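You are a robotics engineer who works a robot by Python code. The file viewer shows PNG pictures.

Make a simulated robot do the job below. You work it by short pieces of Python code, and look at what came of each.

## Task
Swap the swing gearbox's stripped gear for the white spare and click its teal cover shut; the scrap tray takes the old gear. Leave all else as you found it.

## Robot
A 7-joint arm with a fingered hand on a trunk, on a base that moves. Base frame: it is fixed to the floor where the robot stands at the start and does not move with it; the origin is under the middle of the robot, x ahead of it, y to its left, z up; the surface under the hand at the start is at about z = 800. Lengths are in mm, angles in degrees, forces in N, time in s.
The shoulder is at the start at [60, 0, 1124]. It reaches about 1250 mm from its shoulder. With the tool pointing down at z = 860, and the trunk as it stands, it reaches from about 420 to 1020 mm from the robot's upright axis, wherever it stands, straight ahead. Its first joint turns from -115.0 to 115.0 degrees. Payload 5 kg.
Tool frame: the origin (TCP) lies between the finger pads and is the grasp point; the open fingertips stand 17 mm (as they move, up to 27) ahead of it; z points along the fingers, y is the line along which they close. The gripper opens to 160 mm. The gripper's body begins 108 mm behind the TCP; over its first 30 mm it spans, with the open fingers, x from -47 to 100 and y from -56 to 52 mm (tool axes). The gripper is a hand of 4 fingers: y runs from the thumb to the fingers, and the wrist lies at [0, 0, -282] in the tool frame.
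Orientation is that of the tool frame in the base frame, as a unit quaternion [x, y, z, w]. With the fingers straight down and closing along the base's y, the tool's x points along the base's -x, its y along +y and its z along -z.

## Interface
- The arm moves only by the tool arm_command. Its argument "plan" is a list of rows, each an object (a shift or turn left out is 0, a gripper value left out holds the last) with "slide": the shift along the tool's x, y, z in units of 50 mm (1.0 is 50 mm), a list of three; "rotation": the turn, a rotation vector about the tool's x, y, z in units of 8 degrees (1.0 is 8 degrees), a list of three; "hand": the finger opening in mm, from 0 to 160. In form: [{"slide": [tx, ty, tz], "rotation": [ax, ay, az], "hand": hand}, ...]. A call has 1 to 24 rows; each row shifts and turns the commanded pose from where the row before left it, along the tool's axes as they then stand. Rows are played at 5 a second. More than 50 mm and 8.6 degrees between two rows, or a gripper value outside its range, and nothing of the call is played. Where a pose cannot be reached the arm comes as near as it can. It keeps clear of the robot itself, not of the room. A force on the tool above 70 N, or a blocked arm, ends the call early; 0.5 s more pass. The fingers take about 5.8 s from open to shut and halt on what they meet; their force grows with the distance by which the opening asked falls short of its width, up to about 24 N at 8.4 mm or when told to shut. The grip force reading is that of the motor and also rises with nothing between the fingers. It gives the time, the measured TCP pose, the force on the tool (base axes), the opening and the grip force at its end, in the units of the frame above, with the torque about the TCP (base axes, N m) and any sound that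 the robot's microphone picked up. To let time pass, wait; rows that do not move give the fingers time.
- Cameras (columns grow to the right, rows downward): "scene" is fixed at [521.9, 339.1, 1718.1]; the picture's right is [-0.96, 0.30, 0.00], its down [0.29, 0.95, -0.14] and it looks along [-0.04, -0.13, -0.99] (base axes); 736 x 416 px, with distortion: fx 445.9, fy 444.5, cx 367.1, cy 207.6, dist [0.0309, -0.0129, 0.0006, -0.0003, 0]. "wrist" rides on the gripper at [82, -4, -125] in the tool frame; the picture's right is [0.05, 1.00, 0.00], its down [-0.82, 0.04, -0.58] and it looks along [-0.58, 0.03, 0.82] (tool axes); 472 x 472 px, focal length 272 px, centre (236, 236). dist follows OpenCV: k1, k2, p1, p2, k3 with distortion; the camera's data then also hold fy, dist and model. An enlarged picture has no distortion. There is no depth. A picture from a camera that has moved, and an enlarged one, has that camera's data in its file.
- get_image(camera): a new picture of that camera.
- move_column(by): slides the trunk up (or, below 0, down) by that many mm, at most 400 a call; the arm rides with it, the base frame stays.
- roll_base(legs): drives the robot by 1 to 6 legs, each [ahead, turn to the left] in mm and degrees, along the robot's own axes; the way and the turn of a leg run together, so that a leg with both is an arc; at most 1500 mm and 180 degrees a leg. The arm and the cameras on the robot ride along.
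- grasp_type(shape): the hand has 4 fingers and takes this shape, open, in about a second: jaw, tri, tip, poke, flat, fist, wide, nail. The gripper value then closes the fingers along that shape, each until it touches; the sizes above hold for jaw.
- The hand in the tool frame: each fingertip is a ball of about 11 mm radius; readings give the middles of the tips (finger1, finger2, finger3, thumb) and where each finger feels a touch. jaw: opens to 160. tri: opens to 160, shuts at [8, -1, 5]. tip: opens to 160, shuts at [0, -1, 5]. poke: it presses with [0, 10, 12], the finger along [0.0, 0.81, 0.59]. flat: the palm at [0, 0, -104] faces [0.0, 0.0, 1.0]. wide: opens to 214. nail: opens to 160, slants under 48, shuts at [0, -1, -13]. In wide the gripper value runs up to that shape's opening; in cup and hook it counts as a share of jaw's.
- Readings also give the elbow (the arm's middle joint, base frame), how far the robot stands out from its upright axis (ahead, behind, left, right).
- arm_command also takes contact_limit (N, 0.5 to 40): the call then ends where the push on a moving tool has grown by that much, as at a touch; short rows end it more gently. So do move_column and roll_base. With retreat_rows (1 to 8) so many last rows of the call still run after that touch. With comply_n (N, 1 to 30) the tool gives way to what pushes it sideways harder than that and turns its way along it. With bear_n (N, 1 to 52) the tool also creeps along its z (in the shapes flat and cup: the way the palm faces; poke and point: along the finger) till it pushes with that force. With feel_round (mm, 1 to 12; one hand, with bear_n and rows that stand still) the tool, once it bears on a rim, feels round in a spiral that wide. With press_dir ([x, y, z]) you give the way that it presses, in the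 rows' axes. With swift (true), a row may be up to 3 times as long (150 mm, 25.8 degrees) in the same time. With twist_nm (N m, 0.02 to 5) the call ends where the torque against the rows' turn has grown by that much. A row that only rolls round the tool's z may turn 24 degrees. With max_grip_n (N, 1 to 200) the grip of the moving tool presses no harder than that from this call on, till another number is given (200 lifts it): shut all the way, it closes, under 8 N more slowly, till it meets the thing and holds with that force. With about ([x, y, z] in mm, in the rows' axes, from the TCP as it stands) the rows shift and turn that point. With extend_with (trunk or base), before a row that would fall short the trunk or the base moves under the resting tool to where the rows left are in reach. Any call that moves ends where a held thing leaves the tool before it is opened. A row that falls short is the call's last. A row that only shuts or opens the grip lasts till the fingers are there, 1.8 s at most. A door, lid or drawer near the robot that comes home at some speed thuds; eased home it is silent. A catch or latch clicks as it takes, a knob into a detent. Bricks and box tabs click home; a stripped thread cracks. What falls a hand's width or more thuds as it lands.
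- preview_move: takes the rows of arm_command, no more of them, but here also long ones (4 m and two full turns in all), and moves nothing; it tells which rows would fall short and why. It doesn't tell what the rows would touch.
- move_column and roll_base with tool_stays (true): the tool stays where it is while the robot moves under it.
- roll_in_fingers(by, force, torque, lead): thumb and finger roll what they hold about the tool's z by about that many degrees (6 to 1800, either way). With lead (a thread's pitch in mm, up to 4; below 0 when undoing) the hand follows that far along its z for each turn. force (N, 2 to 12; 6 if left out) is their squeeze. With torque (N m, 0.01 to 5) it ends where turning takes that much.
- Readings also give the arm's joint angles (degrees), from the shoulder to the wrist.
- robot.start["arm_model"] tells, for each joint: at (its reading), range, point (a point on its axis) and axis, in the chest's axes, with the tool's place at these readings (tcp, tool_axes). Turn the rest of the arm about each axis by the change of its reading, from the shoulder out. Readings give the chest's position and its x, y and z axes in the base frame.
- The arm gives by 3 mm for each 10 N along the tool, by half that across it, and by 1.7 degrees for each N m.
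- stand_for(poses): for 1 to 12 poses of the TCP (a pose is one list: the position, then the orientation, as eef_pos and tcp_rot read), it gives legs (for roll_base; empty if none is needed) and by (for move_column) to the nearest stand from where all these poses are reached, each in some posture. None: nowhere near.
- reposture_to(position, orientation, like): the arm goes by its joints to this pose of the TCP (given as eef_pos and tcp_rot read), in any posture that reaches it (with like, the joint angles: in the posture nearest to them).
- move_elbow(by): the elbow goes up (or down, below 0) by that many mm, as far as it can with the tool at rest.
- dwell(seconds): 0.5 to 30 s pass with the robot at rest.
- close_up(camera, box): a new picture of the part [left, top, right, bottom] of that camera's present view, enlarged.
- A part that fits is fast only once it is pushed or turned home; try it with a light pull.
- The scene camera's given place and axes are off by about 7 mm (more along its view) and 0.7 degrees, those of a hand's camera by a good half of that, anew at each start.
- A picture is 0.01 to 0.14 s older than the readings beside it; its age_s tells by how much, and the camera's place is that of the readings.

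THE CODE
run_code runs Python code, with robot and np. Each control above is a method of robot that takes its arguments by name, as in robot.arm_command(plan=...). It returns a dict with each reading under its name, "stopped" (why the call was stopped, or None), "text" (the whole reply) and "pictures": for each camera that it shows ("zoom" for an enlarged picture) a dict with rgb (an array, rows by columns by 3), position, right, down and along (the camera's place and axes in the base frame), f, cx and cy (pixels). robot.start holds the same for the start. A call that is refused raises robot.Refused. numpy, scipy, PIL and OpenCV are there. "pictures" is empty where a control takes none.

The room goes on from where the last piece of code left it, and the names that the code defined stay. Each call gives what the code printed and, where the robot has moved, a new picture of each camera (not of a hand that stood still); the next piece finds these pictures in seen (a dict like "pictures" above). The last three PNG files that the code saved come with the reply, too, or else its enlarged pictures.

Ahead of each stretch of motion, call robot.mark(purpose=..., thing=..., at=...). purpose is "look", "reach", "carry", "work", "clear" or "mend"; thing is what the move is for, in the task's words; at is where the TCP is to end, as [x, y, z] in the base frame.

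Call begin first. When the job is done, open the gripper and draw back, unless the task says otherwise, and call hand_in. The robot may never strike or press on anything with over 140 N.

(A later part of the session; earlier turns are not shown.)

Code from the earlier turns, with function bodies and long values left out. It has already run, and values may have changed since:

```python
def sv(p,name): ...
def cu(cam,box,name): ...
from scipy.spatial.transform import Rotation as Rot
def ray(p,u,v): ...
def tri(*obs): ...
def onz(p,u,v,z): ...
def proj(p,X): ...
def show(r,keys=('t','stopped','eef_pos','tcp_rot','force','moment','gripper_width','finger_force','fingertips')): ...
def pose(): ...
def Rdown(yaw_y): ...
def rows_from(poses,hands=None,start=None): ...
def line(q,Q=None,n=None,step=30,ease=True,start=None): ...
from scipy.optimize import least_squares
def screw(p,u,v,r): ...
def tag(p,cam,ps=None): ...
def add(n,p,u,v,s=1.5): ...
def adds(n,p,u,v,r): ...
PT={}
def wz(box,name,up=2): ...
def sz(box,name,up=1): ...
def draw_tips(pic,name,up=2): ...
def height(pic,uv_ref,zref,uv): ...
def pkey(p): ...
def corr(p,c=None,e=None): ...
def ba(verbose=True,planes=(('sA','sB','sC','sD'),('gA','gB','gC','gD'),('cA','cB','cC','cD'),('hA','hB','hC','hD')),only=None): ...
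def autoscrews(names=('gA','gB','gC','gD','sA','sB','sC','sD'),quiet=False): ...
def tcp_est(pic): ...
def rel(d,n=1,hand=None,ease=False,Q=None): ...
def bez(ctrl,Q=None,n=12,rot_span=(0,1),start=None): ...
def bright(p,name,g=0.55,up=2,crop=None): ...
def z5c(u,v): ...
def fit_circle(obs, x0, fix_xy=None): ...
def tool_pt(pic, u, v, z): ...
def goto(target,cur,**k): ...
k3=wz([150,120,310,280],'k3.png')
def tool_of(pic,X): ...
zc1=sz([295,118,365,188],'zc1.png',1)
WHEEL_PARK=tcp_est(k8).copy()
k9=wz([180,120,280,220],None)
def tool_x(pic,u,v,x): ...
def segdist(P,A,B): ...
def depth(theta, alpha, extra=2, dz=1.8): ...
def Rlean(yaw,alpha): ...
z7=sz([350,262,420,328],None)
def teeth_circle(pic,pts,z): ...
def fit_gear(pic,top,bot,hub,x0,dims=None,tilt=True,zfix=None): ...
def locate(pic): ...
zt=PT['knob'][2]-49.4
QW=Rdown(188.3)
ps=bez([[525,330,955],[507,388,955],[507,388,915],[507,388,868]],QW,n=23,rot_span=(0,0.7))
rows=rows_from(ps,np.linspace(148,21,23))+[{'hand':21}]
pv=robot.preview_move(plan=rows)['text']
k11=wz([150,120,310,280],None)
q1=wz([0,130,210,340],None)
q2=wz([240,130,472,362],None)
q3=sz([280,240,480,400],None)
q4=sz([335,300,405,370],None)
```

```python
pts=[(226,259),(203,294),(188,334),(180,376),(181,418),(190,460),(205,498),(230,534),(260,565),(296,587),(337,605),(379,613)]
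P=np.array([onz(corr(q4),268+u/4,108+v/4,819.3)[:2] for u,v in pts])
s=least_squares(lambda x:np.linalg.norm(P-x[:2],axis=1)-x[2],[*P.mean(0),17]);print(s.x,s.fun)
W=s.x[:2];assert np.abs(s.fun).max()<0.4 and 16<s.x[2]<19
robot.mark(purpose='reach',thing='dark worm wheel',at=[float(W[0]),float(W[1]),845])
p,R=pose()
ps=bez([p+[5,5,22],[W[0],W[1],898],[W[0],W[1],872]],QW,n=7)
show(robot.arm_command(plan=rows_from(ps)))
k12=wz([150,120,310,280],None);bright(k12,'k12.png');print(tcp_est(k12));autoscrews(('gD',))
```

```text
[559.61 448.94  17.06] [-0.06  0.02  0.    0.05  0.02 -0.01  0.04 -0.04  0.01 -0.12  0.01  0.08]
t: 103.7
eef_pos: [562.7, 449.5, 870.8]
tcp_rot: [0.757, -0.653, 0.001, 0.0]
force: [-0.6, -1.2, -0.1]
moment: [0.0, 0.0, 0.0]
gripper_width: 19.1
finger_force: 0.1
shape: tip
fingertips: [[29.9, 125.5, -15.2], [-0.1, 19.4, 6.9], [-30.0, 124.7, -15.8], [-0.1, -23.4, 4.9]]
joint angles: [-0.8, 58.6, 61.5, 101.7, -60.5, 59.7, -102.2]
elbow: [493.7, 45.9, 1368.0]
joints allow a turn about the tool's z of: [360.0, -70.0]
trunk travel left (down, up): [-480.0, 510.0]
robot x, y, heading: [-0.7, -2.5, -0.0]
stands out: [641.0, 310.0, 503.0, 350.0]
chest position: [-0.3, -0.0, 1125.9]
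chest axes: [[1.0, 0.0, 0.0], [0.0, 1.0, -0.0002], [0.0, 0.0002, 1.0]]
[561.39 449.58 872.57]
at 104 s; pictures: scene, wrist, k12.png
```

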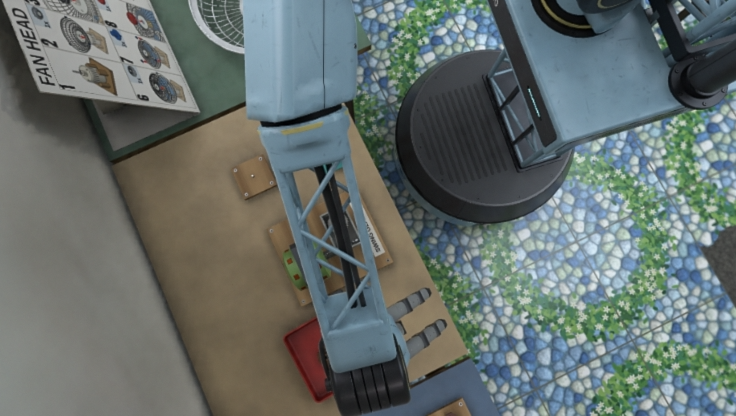

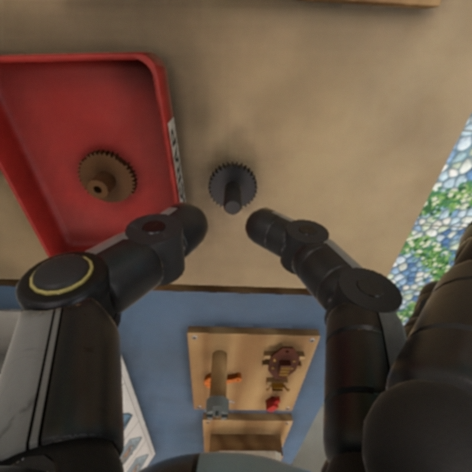

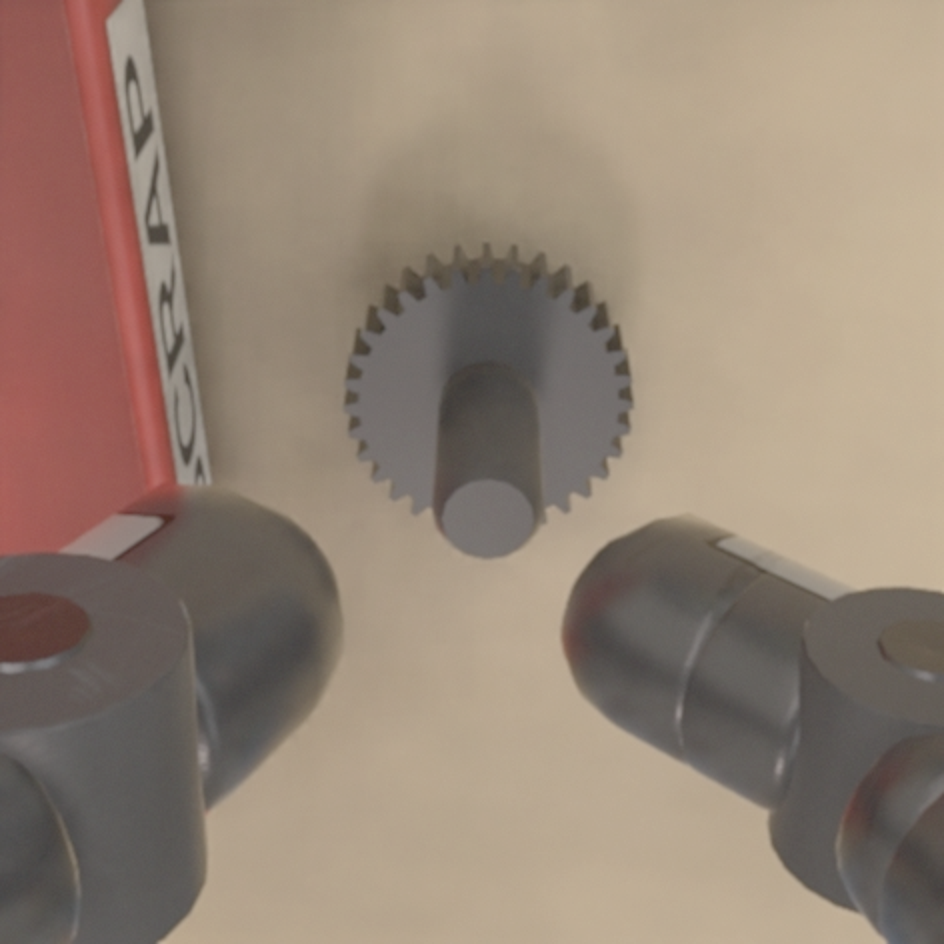

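```python
K=onz(corr(k12),488/2,518/2,846.6);R=pose()[1]
KT=tool_pt(k3,456/2,659/2,-1.2);d=K-R.apply(KT)-tcp_est(k12);print(K,KT,d)
p,R=pose()
ps=[(p+d*np.array([a,a,b]),R) for a,b in [(0.4,0.1),(0.9,0.3),(1,0.55),(1,0.78),(1,0.93),(1,1)]]
show(robot.arm_command(plan=rows_from(ps),contact_limit=2.5))
k13=wz([150,120,310,280],None);bright(k13,'k13.png');print(tcp_est(k13))
```

```text
[558.5  449.28 846.6 ] [ 0.46  0.6  -1.2 ] [ -2.36   0.23 -27.17]
t: 105.5
eef_pos: [559.8, 449.9, 844.3]
tcp_rot: [0.757, -0.653, 0.001, -0.001]
force: [-0.1, -0.1, 0.3]
moment: [0.01, 0.04, 0.02]
gripper_width: 19.1
finger_force: 0.1
shape: tip
fingertips: [[29.9, 125.5, -15.2], [-0.1, 19.4, 6.9], [-30.0, 124.7, -15.8], [-0.1, -23.4, 4.9]]
joint angles: [-1.6, 60.5, 60.1, 102.0, -62.7, 58.1, -100.8]
elbow: [503.3, 50.1, 1353.5]
joints allow a turn about the tool's z of: [360.0, -70.0]
trunk travel left (down, up): [-480.0, 510.0]
robot x, y, heading: [-0.7, -2.5, -0.0]
stands out: [639.0, 310.0, 503.0, 350.0]
chest position: [-0.1, 0.2, 1126.0]
chest axes: [[1.0, 0.0, -0.0002], [0.0, 1.0, -0.0003], [0.0002, 0.0003, 1.0]]
[560.85 450.77 844.87]
at 105 s; pictures: scene, wrist, k13.png
```

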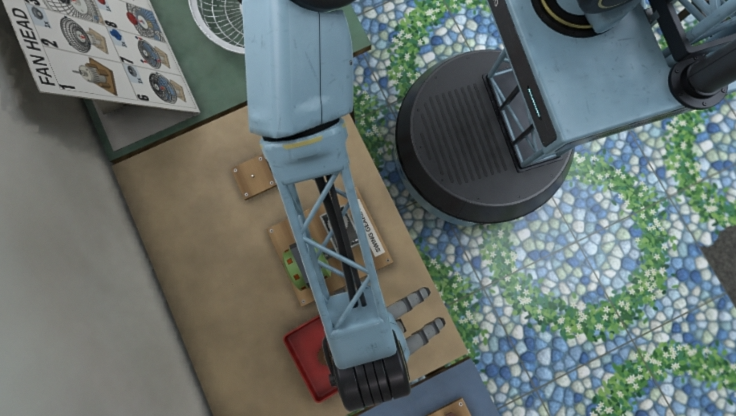

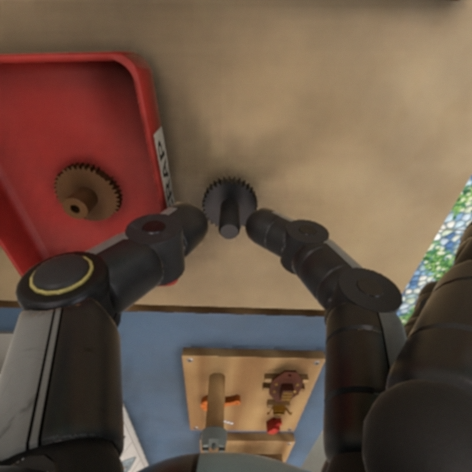

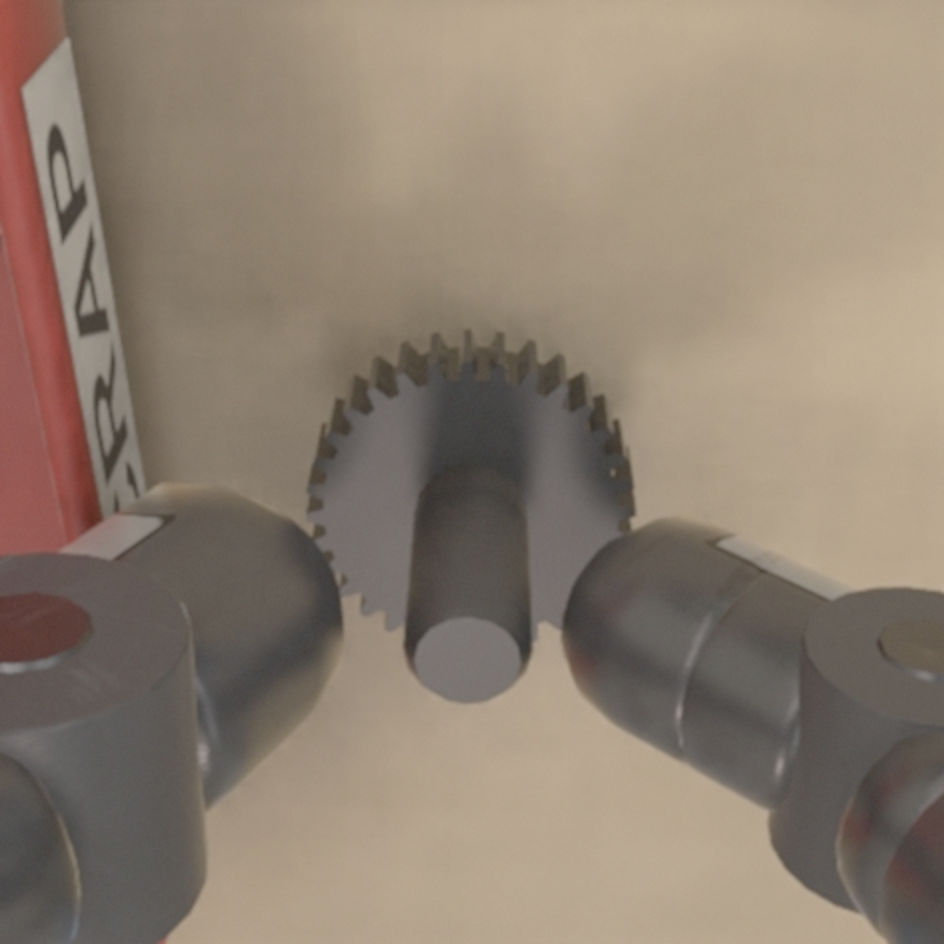

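```python
show(robot.arm_command(plan=rel([-1.5,-0.4,0],n=2,hand=[19,16])+[{'hand':0}],max_grip_n=14))
k14=wz([150,120,310,280],None);bright(k14,'k14.png');print(tcp_est(k14))
```

```text
t: 107.2
eef_pos: [557.9, 448.9, 844.3]
tcp_rot: [0.757, -0.653, 0.001, -0.001]
force: [0.6, -0.4, 0.5]
moment: [0.0, 0.02, -0.01]
gripper_width: 9.5
finger_force: 14.3
shape: tip
fingertips: [[30.7, 111.3, -4.0], [-0.3, 14.1, 5.1], [-29.8, 110.7, -4.0], [-0.3, -16.0, 2.2]]
touch: [-, [0.8, 6.3, 4.6], -, [0.9, -6.0, 3.5]]
joint angles: [-1.6, 60.4, 60.1, 102.3, -62.8, 58.0, -100.5]
elbow: [503.1, 49.9, 1351.5]
joints allow a turn about the tool's z of: [360.0, -80.0]
trunk travel left (down, up): [-480.0, 510.0]
robot x, y, heading: [-0.7, -2.5, -0.0]
stands out: [633.0, 310.0, 503.0, 350.0]
chest position: [-0.2, -0.0, 1126.0]
chest axes: [[1.0, 0.0, -0.0001], [0.0, 1.0, -0.0002], [0.0001, 0.0002, 1.0]]
[556.05 450.67 844.97]
at 107 s; pictures: scene, wrist, k14.png
```

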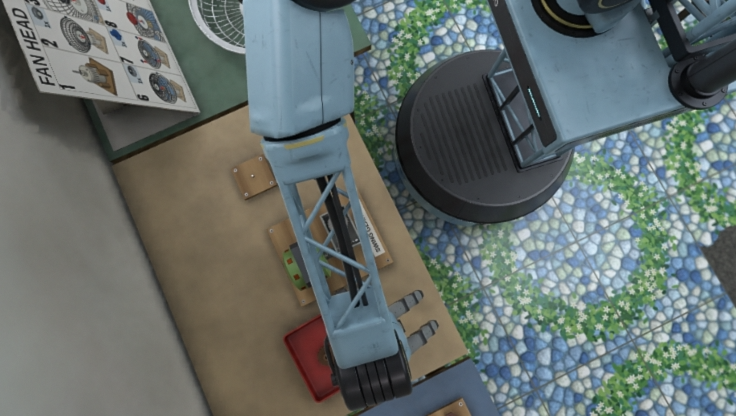

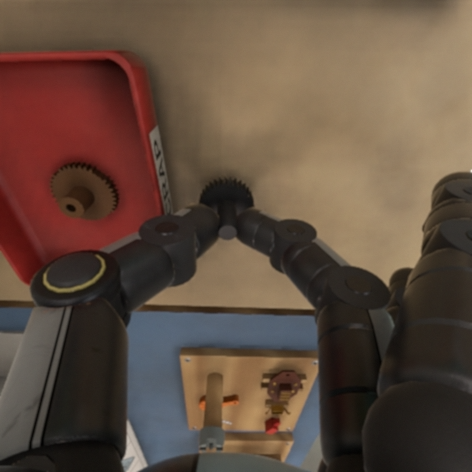

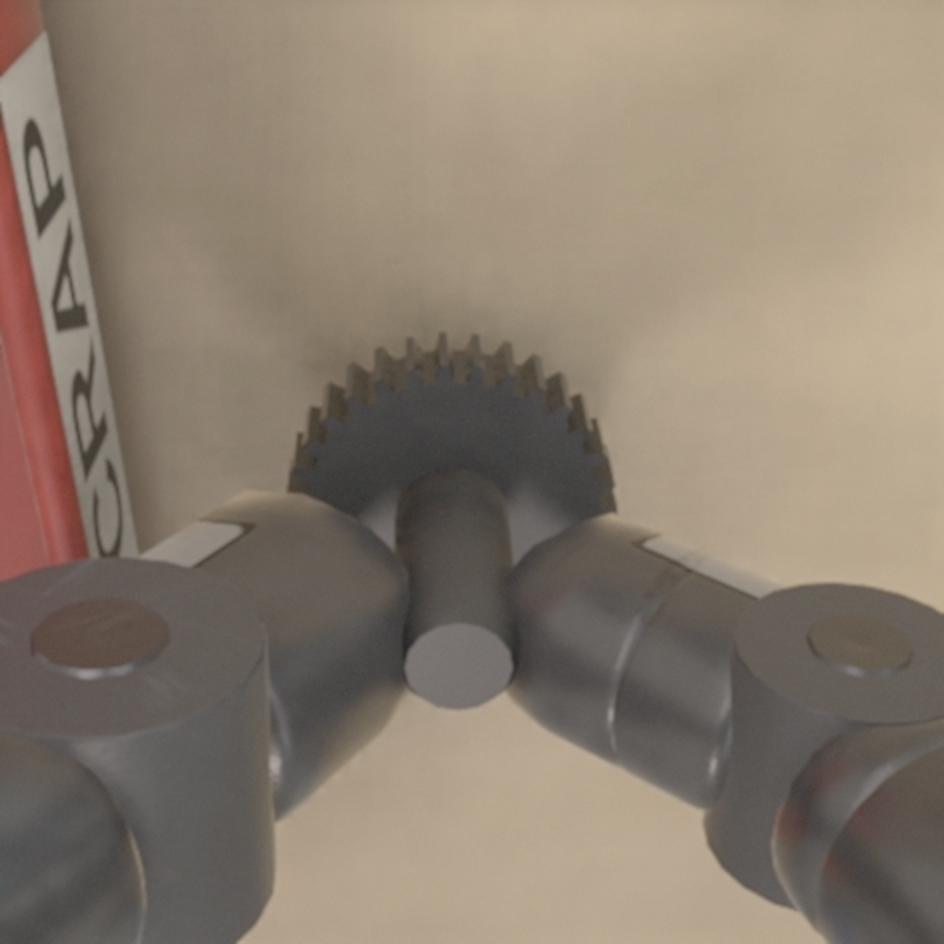

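```python
robot.mark(purpose='carry',thing='dark worm wheel',at=[550.5,254.2,894])
QW2=Rlean(188.3,2.7)
p,R=pose()
ps=bez([p+[0,0,95],[548,400,960],[550.6,254.2,965],[550.6,254.2,924]],QW2,n=13,rot_span=(0.2,0.9))
print(np.array([p for p,_ in ps]))
rows=rows_from(ps)
pv=robot.preview_move(plan=rows)['text'];assert pv.startswith('every row'),pv
show(robot.arm_command(plan=rows))
k15=wz([150,120,310,280],None);bright(k15,'k15.png');print(tcp_est(k15));autoscrews(('gA','gB'))
print(locate(k15),2*proj(corr(k15),PT['old']),2*proj(corr(k15),PT['pin2']))
```

```text
[[557.89 448.86 848.85]
 [557.77 448.21 861.49]
 [557.31 445.25 880.55]
 [556.24 436.59 903.32]
 [554.58 418.58 924.69]
 [552.91 392.37 939.7 ]
 [551.65 362.49 948.06]
 [550.86 332.33 951.3 ]
 [550.48 304.2  950.49]
 [550.4  280.17 946.11]
 [550.49 262.64 938.22]
 [550.59 254.9  928.48]
 [550.6  254.2  924.  ]]
t: 110.2
eef_pos: [549.4, 253.9, 923.2]
tcp_rot: [0.756, -0.654, -0.017, 0.018]
force: [1.1, 0.0, 0.3]
moment: [0.01, 0.03, -0.02]
gripper_width: 9.5
finger_force: 13.8
shape: tip
fingertips: [[29.3, 108.0, -2.8], [-0.3, 14.1, 5.1], [-30.5, 99.0, 2.6], [-0.3, -16.0, 2.2]]
touch: [-, [1.2, 5.9, 5.4], -, [1.5, -6.3, 4.0]]
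joint angles: [24.7, 50.8, 70.3, 117.8, -55.9, 59.3, -112.8]
elbow: [436.1, -130.2, 1431.4]
joints allow a turn about the tool's z of: [360.0, -70.0]
trunk travel left (down, up): [-480.0, 510.0]
robot x, y, heading: [-0.7, -2.5, -0.0]
stands out: [627.0, 310.0, 350.0, 350.0]
chest position: [-0.2, -0.1, 1125.5]
chest axes: [[1.0, 0.0, -0.0001], [0.0, 1.0, -0.0001], [0.0001, 0.0001, 1.0]]
[548.18 254.57 924.32]
gA [6.3 0.1] 32.4 True
gB [10.6  1.1] 39.7 True
pose err [ 0.76  0.1   0.39  0.   -0.04 -0.  ] res [-0.01  0.1  -0.1  -0.07]
[548.94 254.67 924.71] [433.38 185.3 ] [427.71 382.6 ]
at 110 s; pictures: scene, wrist, k15.png
```

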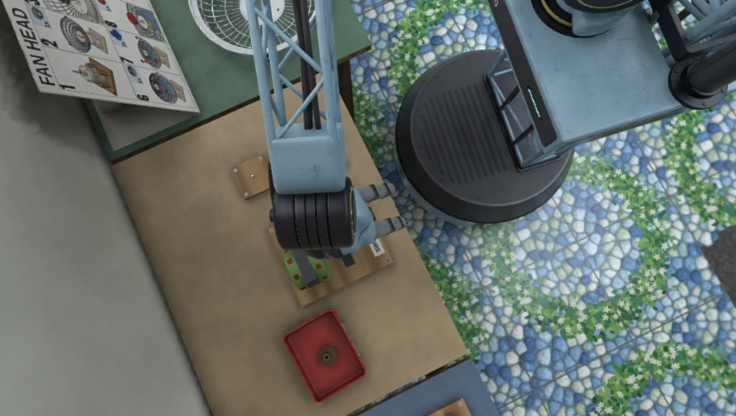

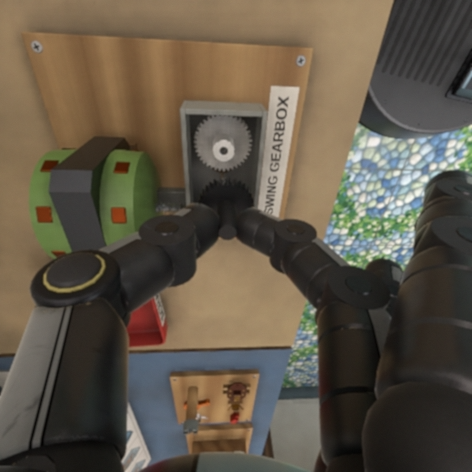

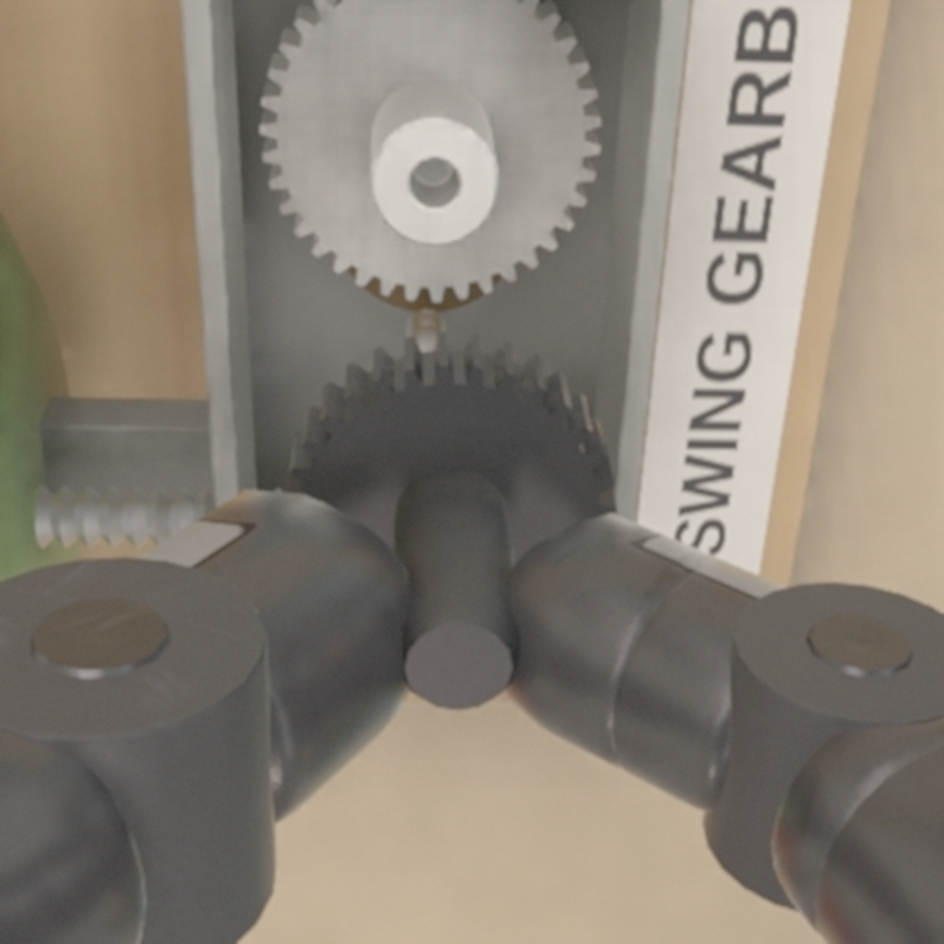

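```python
add('old',k15,435/2,182/2,1.5);locate(k15)
w13=fit_gear(k13,[(306,492),(308,511),(636,513),(467,362),(498,364),(436,365),(392,631),(364,615),(559,630)],[(435,333),(467,329),(500,331),(530,340),(561,354),(585,374),(604,397),(404,342),(377,357),(355,377),(337,400)],(467,659),[559,449,846.6,0,0,17.2,27.5,36],tilt=False,zfix=846.6);print(w13)
WD=w13[0][5:8];kz=846.6-tcp_est(k13)[2];print(kz)
WP=([(288,490),(616,510),(442,366),(475,367),(410,370)],[(410,338),(442,332),(475,334),(507,341),(537,354),(563,373),(582,396),(379,349),(351,365),(328,385),(310,408)],(458,665))
w15=fit_gear(k15,*WP,[550,254,926,0,0,17.2,27.5,36],dims=WD,zfix=tcp_est(k15)[2]+kz+0.6);print(w15)
x=w15[0];B=x[:3]-46.6*np.array([x[3],x[4],1]);print('tilt',np.degrees(x[3:5]),'bottom',B,'pin',PT['pin2'])
WB=tool_of(k15,B);WT=tool_of(k15,x[:3]);print(WB,WT)
```

```text
pose err [ 0.83  0.17  0.44  0.01 -0.03  0.01] res [-0.02 -0.13  0.06 -0.18 -0.45  0.97]
(array([560.  , 450.13, 846.6 ,   0.  ,   0.  ,  17.31,  26.87,  34.99]), array([ 0.04, -0.  ,  0.18, -0.08,  0.06,  0.02,  0.04,  0.02, -0.1 ,
        0.05,  0.1 ,  0.03,  0.07,  0.11, -0.01,  0.06, -0.1 , -0.21,
        0.08,  0.02, -0.15, -0.2 ,  0.  ]))
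1.7274440197707008
(array([548.73, 254.19, 927.09,   0.01,   0.  ,  17.2 ,  27.5 ,  36.  ]), array([-0.  , -0.03,  0.06, -0.07,  0.01,  0.01,  0.07, -0.07,  0.08,
        0.02,  0.06,  0.09,  0.05, -0.12, -0.11, -0.09, -0.05,  0.02,
        0.  ]))
tilt [0.66 0.26] bottom [548.19 253.98 880.49] pin [550.43 254.19 867.15]
[ 0.74 -1.28 44.26] [ 0.51  0.46 -2.31]
at 110 s; pictures: none, as the robot has not moved
```

```python
PIN2=np.array([550.43,254.19,867.15])
tg=PIN2+[0,0,2.5]-pose()[1].apply(WB)
show(robot.arm_command(plan=goto(tg,tcp_est(k15),n=4,ease=True),contact_limit=2))
k16=wz([150,120,310,280],None);bright(k16,'k16.png');autoscrews(('gA','gB'))
p=locate(k16);print(p,p+pose()[1].apply(WB),2*proj(corr(k16),PT['old']))
```

```text
t: 111.4
eef_pos: [552.8, 254.6, 912.2]
tcp_rot: [0.755, -0.655, -0.016, 0.019]
force: [0.3, -0.2, -0.5]
moment: [-0.01, 0.0, 0.01]
gripper_width: 9.5
finger_force: 14.2
shape: tip
fingertips: [[29.3, 108.0, -2.8], [-0.3, 14.1, 5.1], [-30.5, 99.0, 2.6], [-0.3, -16.0, 2.2]]
touch: [-, [1.2, 5.3, 5.0], -, [0.8, -6.6, 3.9]]
joint angles: [24.0, 51.5, 69.1, 117.6, -56.8, 58.7, -112.5]
elbow: [443.3, -123.7, 1421.8]
joints allow a turn about the tool's z of: [360.0, -70.0]
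trunk travel left (down, up): [-480.0, 510.0]
robot x, y, heading: [-0.7, -2.5, -0.0]
stands out: [630.0, 310.0, 350.0, 350.0]
chest position: [-0.2, -0.2, 1125.5]
chest axes: [[1.0, 0.0, -0.0001], [0.0, 1.0, 0.0], [0.0001, 0.0, 1.0]]
gA [  7.4 -12.3] 33.6 True
gB [ -1.6 -12.8] 41.1 True
pose err [ 0.28  1.17 -0.45 -0.03 -0.02  0.01] res [-0.14  0.17  0.06 -0.07]
[552.   254.94 913.84] [551.2  254.05 869.57] [463.31 222.76]
at 111 s; pictures: scene, wrist, k16.png
```

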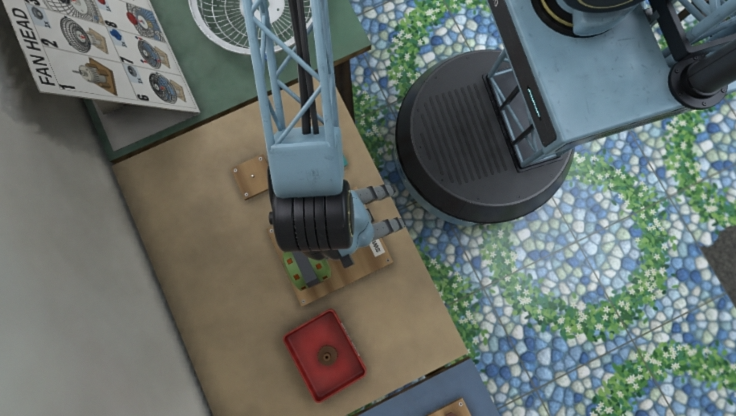

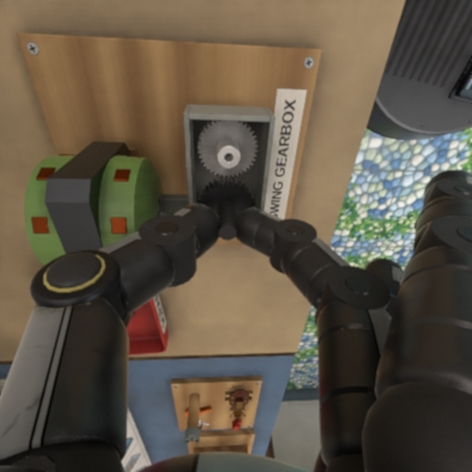

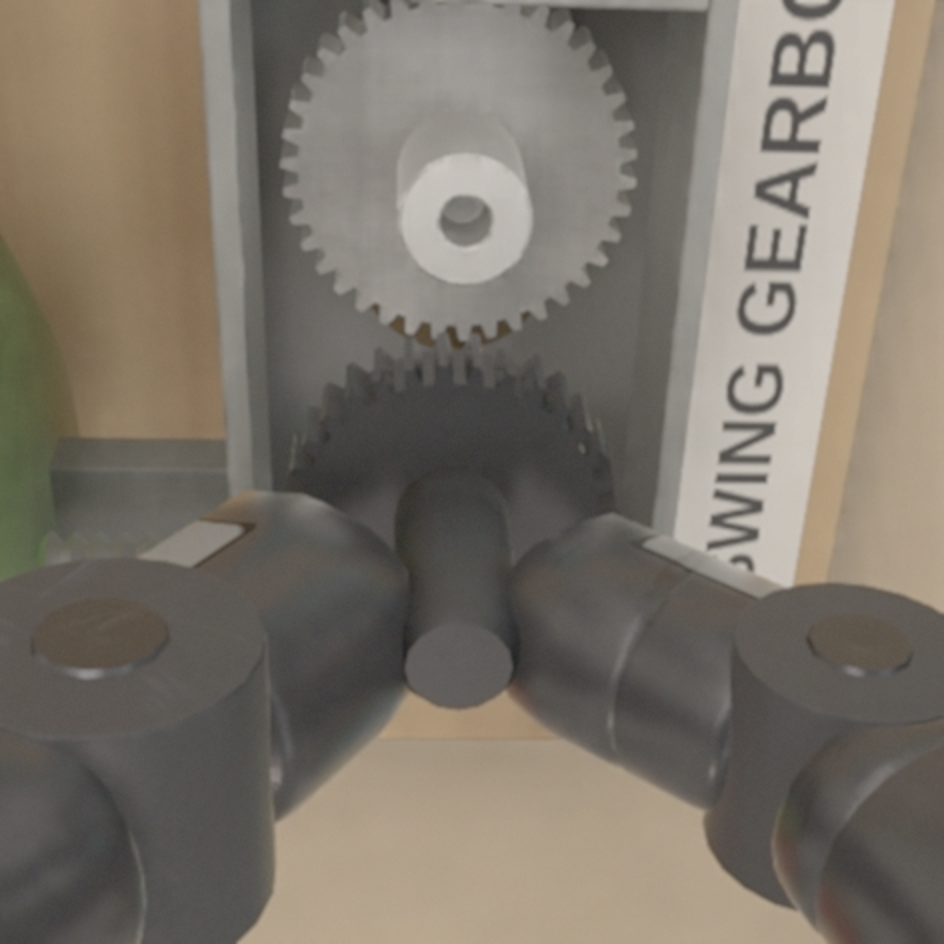

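```python
p,R=pose();d=np.array([-0.7,0.05,0])
ps=[(p+d+[0,0,-z],R) for z in (1.2,2.6,4,5.5,7,9,11,13,15,17,18.5,20,21.2,22.2)]
show(robot.arm_command(plan=rows_from(ps),contact_limit=2.5))
k17=wz([150,120,310,280],None);bright(k17,'k17.png');autoscrews(('gA','gB'))
p=locate(k17);print(p,p+pose()[1].apply(WB),2*proj(corr(k17),PT['old']),2*proj(corr(k17),PT['knob']))
```

```text
t: 114.5
eef_pos: [551.5, 255.1, 893.1]
tcp_rot: [0.756, -0.655, -0.017, 0.019]
force: [-0.8, -0.3, 0.7]
moment: [0.0, -0.02, -0.03]
gripper_width: 9.5
finger_force: 14.6
shape: tip
fingertips: [[29.3, 108.0, -2.8], [-0.3, 14.1, 5.1], [-30.5, 99.0, 2.6], [-0.3, -16.0, 2.2]]
touch: [-, [1.3, 5.6, 5.0], -, [1.3, -6.1, 4.4]]
joint angles: [22.7, 52.6, 66.9, 118.0, -58.7, 56.9, -111.3]
elbow: [451.8, -118.5, 1416.0]
joints allow a turn about the tool's z of: [360.0, -70.0]
trunk travel left (down, up): [-480.0, 510.0]
robot x, y, heading: [-0.7, -2.5, -0.0]
stands out: [629.0, 310.0, 350.0, 350.0]
chest position: [-0.2, -0.1, 1125.6]
chest axes: [[1.0, 0.0, -0.0001], [0.0, 1.0, -0.0001], [0.0001, 0.0001, 1.0]]
gA [-0.9  4. ] 38.0 True
pose err [ 0.03 -0.32 -0.01  0.01  0.   -0.  ] res [ 0.   -0.04]
[550.87 255.79 891.22] [550.   254.95 846.95] [462.55 297.98] [461.62 673.28]
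at 115 s; pictures: scene, wrist, k17.png
```

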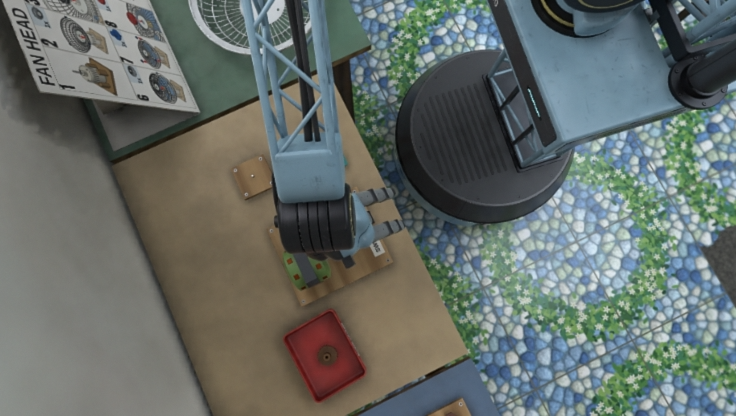

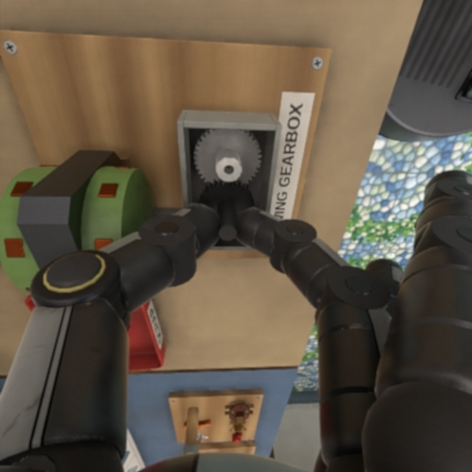

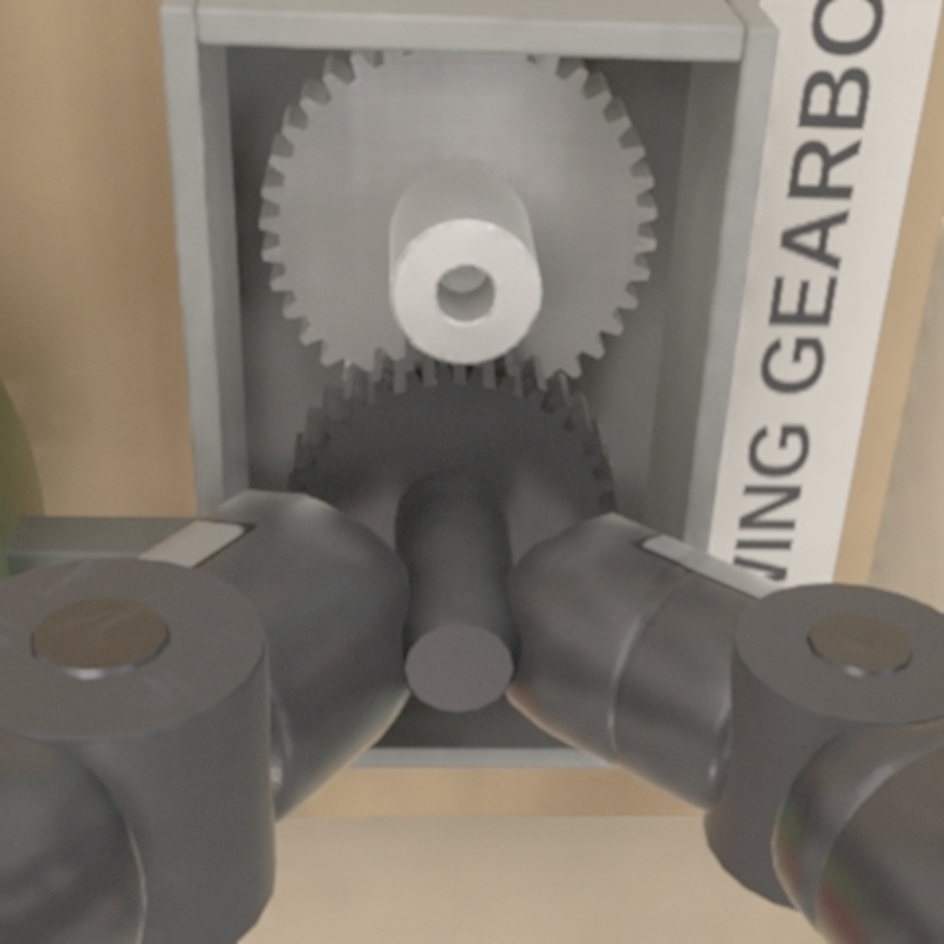

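```python
show(robot.arm_command(plan=rel([0,0,-2],n=3),contact_limit=2.5))
robot.mark(purpose='clear',thing='dark worm wheel',at=[551,252,930])
p,R=pose()
ps=line(p+[0,-1,37],Rlean(188.3,1.0),n=5)
show(robot.arm_command(plan=[{'hand':15}]+rows_from(ps,[15,16,20,20,20])))
k18=wz([170,92,300,222],None);bright(k18,'k18.png');autoscrews(('gA','gB'));print(locate(k18),2*proj(corr(k18),PT['old']),2*proj(corr(k18),PT['knob']))
```

```text
t: 115.6
eef_pos: [551.5, 255.3, 893.1]
tcp_rot: [0.756, -0.655, -0.017, 0.019]
force: [-0.9, 0.0, 0.8]
moment: [-0.01, -0.05, 0.0]
gripper_width: 9.5
finger_force: 13.7
shape: tip
fingertips: [[29.3, 108.0, -2.8], [-0.3, 14.1, 5.1], [-30.5, 99.0, 2.6], [-0.3, -16.0, 2.2]]
touch: [-, [0.7, 6.3, 4.5], -, [1.6, -5.3, 4.5]]
joint angles: [22.7, 52.6, 66.9, 118.0, -58.7, 56.9, -111.3]
elbow: [451.8, -118.5, 1416.0]
joints allow a turn about the tool's z of: [360.0, -70.0]
trunk travel left (down, up): [-480.0, 510.0]
robot x, y, heading: [-0.7, -2.5, -0.0]
stands out: [629.0, 310.0, 350.0, 350.0]
chest position: [-0.2, -0.1, 1125.5]
chest axes: [[1.0, 0.0, -0.0001], [0.0, 1.0, -0.0001], [0.0001, 0.0001, 1.0]]
stopped in row 3: the force on the tool changed by as much as was asked; the commanded pose now lies on the row's line, as far along as the tool got
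t: 117.9
eef_pos: [551.9, 253.0, 927.7]
tcp_rot: [0.756, -0.655, -0.004, 0.003]
force: [0.6, -1.1, 0.7]
moment: [0.02, 0.0, -0.02]
gripper_width: 20.9
finger_force: 0.0
shape: tip
fingertips: [[30.8, 124.3, -13.5], [0.8, 20.3, 6.4], [-30.8, 124.0, -14.6], [-0.3, -22.2, 3.6]]
joint angles: [25.0, 48.9, 69.9, 119.1, -57.0, 57.1, -111.8]
elbow: [425.4, -125.3, 1441.9]
joints allow a turn about the tool's z of: [360.0, -70.0]
trunk travel left (down, up): [-480.0, 510.0]
robot x, y, heading: [-0.7, -2.5, -0.0]
stands out: [631.0, 310.0, 350.0, 350.0]
chest position: [-0.2, -0.0, 1125.5]
chest axes: [[1.0, 0.0, -0.0001], [0.0, 1.0, -0.0002], [0.0001, 0.0002, 1.0]]
gA [ 7.5 -7.4] 31.9 True
gB [ 2.9 -7.4] 36.8 True
pose err [ 0.51  0.8  -0.24 -0.02 -0.02 -0.  ] res [-0.13  0.1   0.02 -0.04]
[551.91 254.2  928.57] [437.99 432.51] [427.09 808.49]
at 118 s; pictures: scene, wrist, k18.png
```

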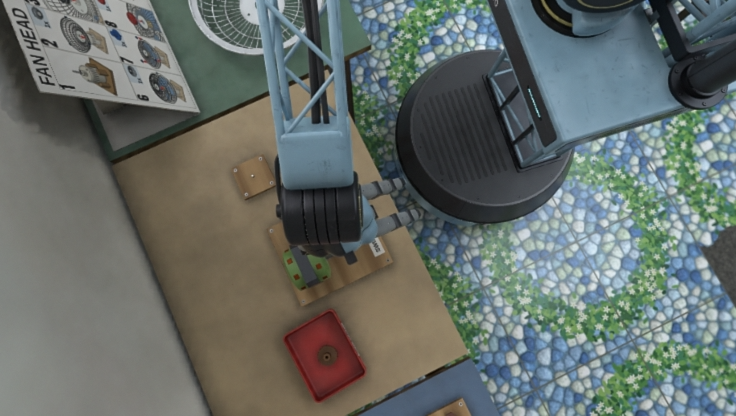

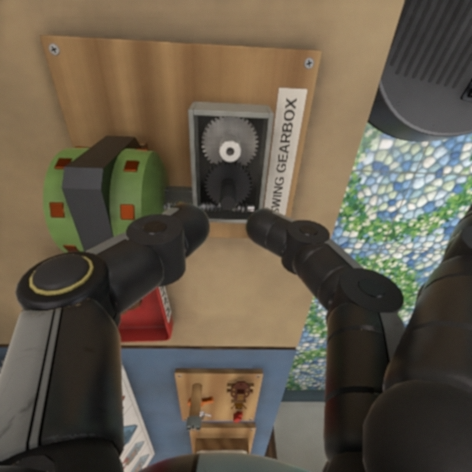

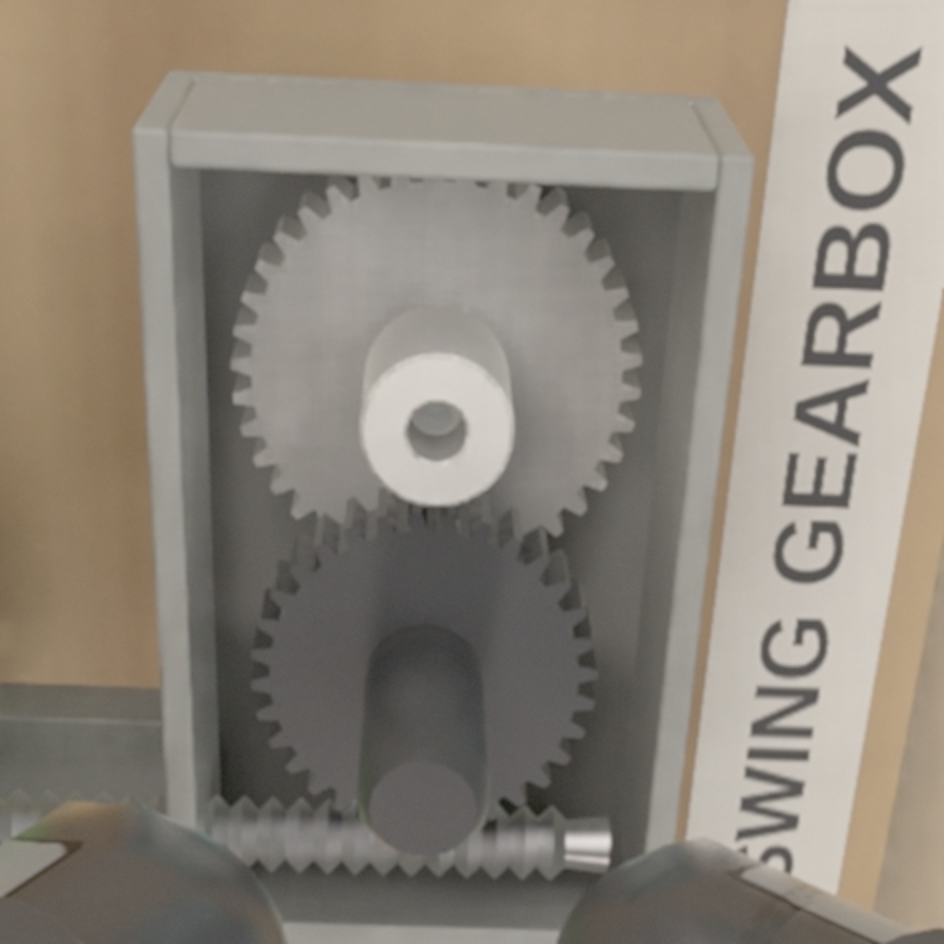

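```python
c=corr(zc1)
Cc=np.array([onz(c,u,v,808.5) for u,v in [(374,76),(242,142),(341,339),(474,272)]]);hole=onz(c,371.5,233,808.5);blk=onz(c,330,147,820.5)
ax=(Cc[2]+Cc[3]-Cc[0]-Cc[1]);print(Cc,hole,blk,np.degrees(np.arctan2(ax[1],ax[0]))+90)
robot.mark(purpose='reach',thing='teal cover',at=[535,60,825])
QC=Rdown(188.0)
ps=bez([[545,130,945],[535,60,930],[535,60,890],[535,60,846]],QC,n=11)
print(np.array([p for p,_ in ps]))
rows=rows_from(ps)
pv=robot.preview_move(plan=rows)['text'];assert pv.startswith('every row'),pv
show(robot.arm_command(plan=rows))
v1=wz([150,120,310,280],'v1.png');autoscrews(('gA','gB','gD','sD'));print(locate(v1))
z8=sz([305,195,375,265],None);bright(z8,'z8b.png',0.7,3,(240,45,510,360))
```

```text
[[513.78  32.92 808.5 ]
 [564.77  42.09 808.5 ]
 [551.71 120.01 808.5 ]
 [500.82 110.97 808.5 ]] [530.84  87.   808.5 ] [535.74  56.82 820.5 ] 189.46948604308184
[[551.57 247.25 928.49]
 [550.62 231.45 930.43]
 [549.06 207.79 932.66]
 [546.88 178.46 934.02]
 [544.14 145.77 933.04]
 [540.98 112.47 927.53]
 [537.81  82.94 914.01]
 [535.7   65.35 890.98]
 [535.08  60.55 867.75]
 [535.    60.01 851.81]
 [535.    60.   846.  ]]
t: 120.6
eef_pos: [533.2, 62.4, 846.3]
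tcp_rot: [0.753, -0.658, -0.002, 0.001]
force: [-0.4, -0.2, -0.2]
moment: [0.01, 0.01, 0.0]
gripper_width: 20.7
finger_force: 0.1
shape: tip
fingertips: [[30.2, 123.4, -14.1], [0.8, 20.3, 6.4], [-30.8, 124.0, -14.6], [-0.3, -22.2, 3.6]]
joint angles: [44.8, 50.8, 64.2, 130.9, -69.4, 48.0, -119.0]
elbow: [370.1, -255.7, 1424.6]
joints allow a turn about the tool's z of: [360.0, -60.0]
trunk travel left (down, up): [-480.0, 510.0]
robot x, y, heading: [-0.7, -2.5, -0.0]
stands out: [612.0, 310.0, 350.0, 350.0]
chest position: [-0.2, -0.2, 1125.8]
chest axes: [[1.0, -0.0001, -0.0001], [0.0001, 1.0, 0.0], [0.0001, 0.0, 1.0]]
gA [-4.5  2.5] 21.6 True
gB [ 25.7 -26.2] 25.4 False
gD [-3.8  4.4] 15.7 True
sD [-10.4  -1.5] 32.6 True
pose err [-0.64  0.53 -0.6   0.06  0.01 -0.05] res [ 0.23 -0.11 -0.04 -0.43 -0.08  0.35]
[533.14  61.42 847.56]
at 121 s; pictures: scene, wrist, v1.png, z8b.png
```

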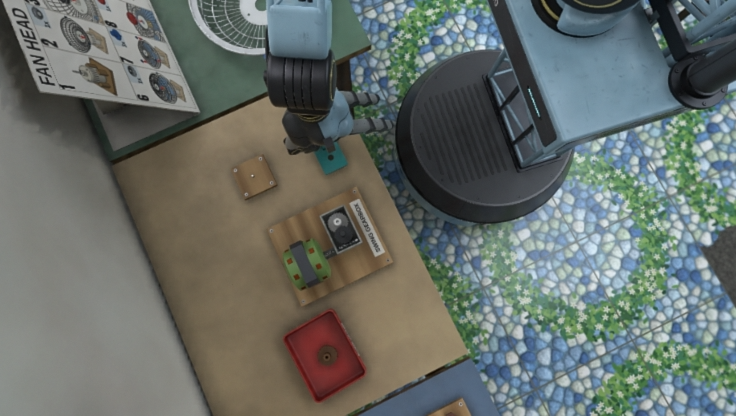

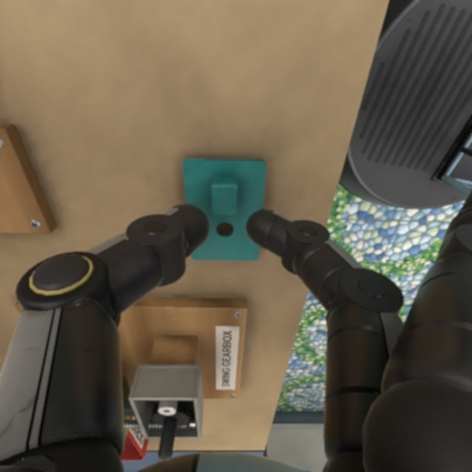

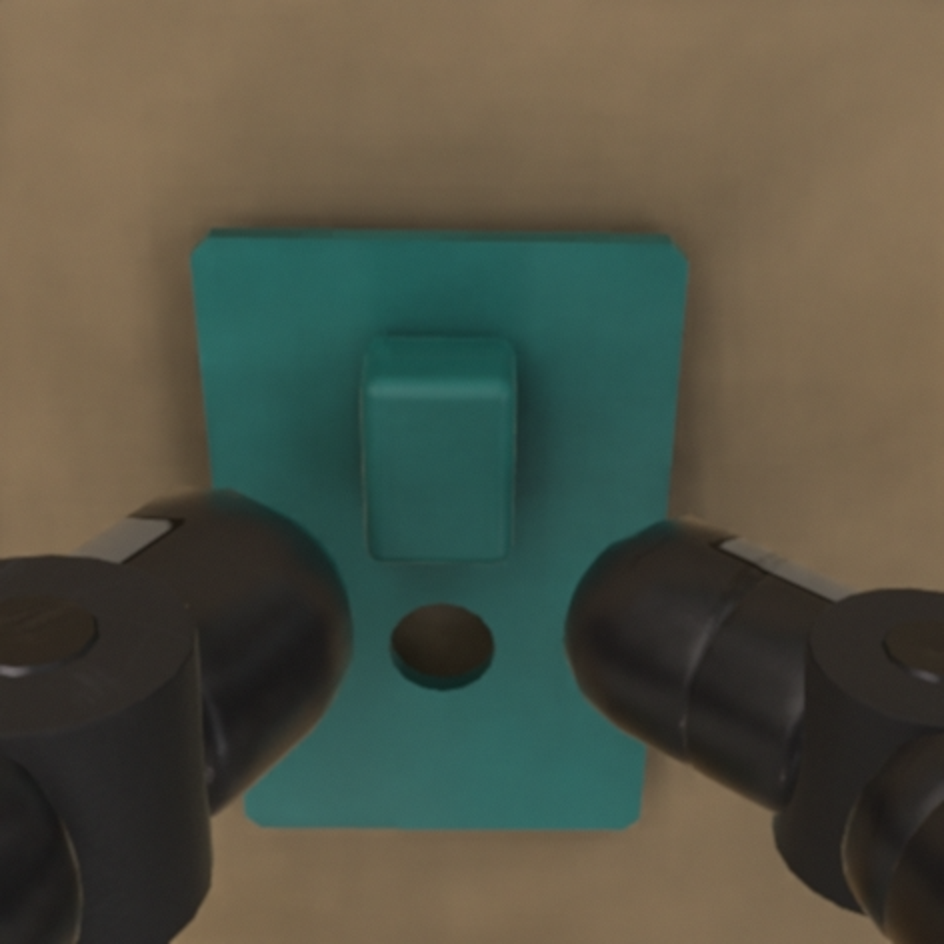

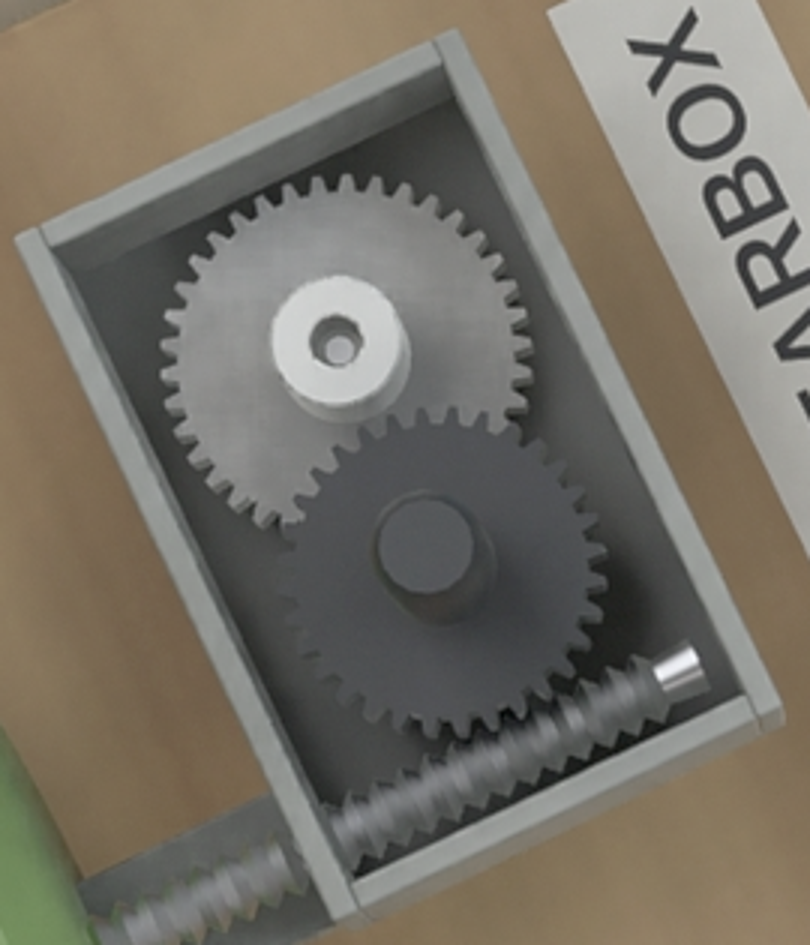

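```python
v1b=wz([115,358,215,458],None);bright(v1b,'v1b.png',0.8)
c=corr(v1)
Cc=np.array([onz(c,u/2,v/2,808.5) for u,v in [(690,245),(190,238),(247,826),(639,830)]]);hole=onz(c,442/2,646/2,808.5);blk=onz(c,439/2,475/2,820.5)
ax=(Cc[2]+Cc[3]-Cc[0]-Cc[1]);ax/=np.linalg.norm(ax);cy=np.degrees(np.arctan2(ax[1],ax[0]))+90;print(Cc,hole,blk,cy)
QC=Rdown(cy);tg=Cc.mean(0)+ax*(-19+2.5);tg[2]=827.5;tg-=QC.apply([0,0.2,0]);print(tg)
p,R=pose();d=tg-tcp_est(v1);rv=(R.inv()*QC).as_rotvec()
ps=[(p+d*np.array([a,a,b]),R*Rot.from_rotvec(rv*a)) for a,b in [(0.4,0.1),(0.9,0.3),(1,0.52),(1,0.74),(1,0.9),(1,1)]]
ps+=[(p+d+[0,0,-z],QC) for z in (1.2,2.4,3.5,4.5)]
show(robot.arm_command(plan=rows_from(ps,[16.5]*10),contact_limit=2))
v2=wz([150,140,310,300],'v2.png');print(tcp_est(v2))
```

```text
[[513.56  32.78 808.5 ]
 [564.68  41.36 808.5 ]
 [551.61 119.99 808.5 ]
 [500.32 111.64 808.5 ]] [530.85  87.07 808.5 ] [535.71  57.62 820.5 ] 189.48395301832383
[535.46  60.2  827.5 ]
t: 122.9
eef_pos: [536.7, 59.2, 825.5]
tcp_rot: [0.763, -0.646, 0.002, -0.001]
force: [-1.2, 0.2, 1.7]
moment: [-0.01, 0.01, 0.0]
gripper_width: 16.8
finger_force: 0.0
shape: tip
fingertips: [[31.0, 125.0, -15.3], [-0.4, 18.6, 5.7], [-30.8, 124.0, -14.6], [0.8, -21.1, 3.6]]
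touch: [-, [-1.5, 16.8, 19.4], -, [-4.3, -24.2, 18.6]]
joint angles: [43.1, 52.2, 61.4, 130.8, -73.0, 46.6, -118.5]
elbow: [383.1, -251.2, 1413.7]
joints allow a turn about the tool's z of: [360.0, -50.0]
trunk travel left (down, up): [-480.0, 510.0]
robot x, y, heading: [-0.7, -2.5, -0.0]
stands out: [614.0, 310.0, 350.0, 350.0]
chest position: [-0.2, -0.2, 1125.8]
chest axes: [[1.0, 0.0, -0.0001], [0.0, 1.0, 0.0], [0.0001, 0.0, 1.0]]
stopped in row 9: the force on the tool changed by as much as was asked; the commanded pose now lies on the row's line, as far along as the tool got
[535.77  60.11 825.54]
at 123 s; pictures: scene, wrist, v1b.png, v2.png
```

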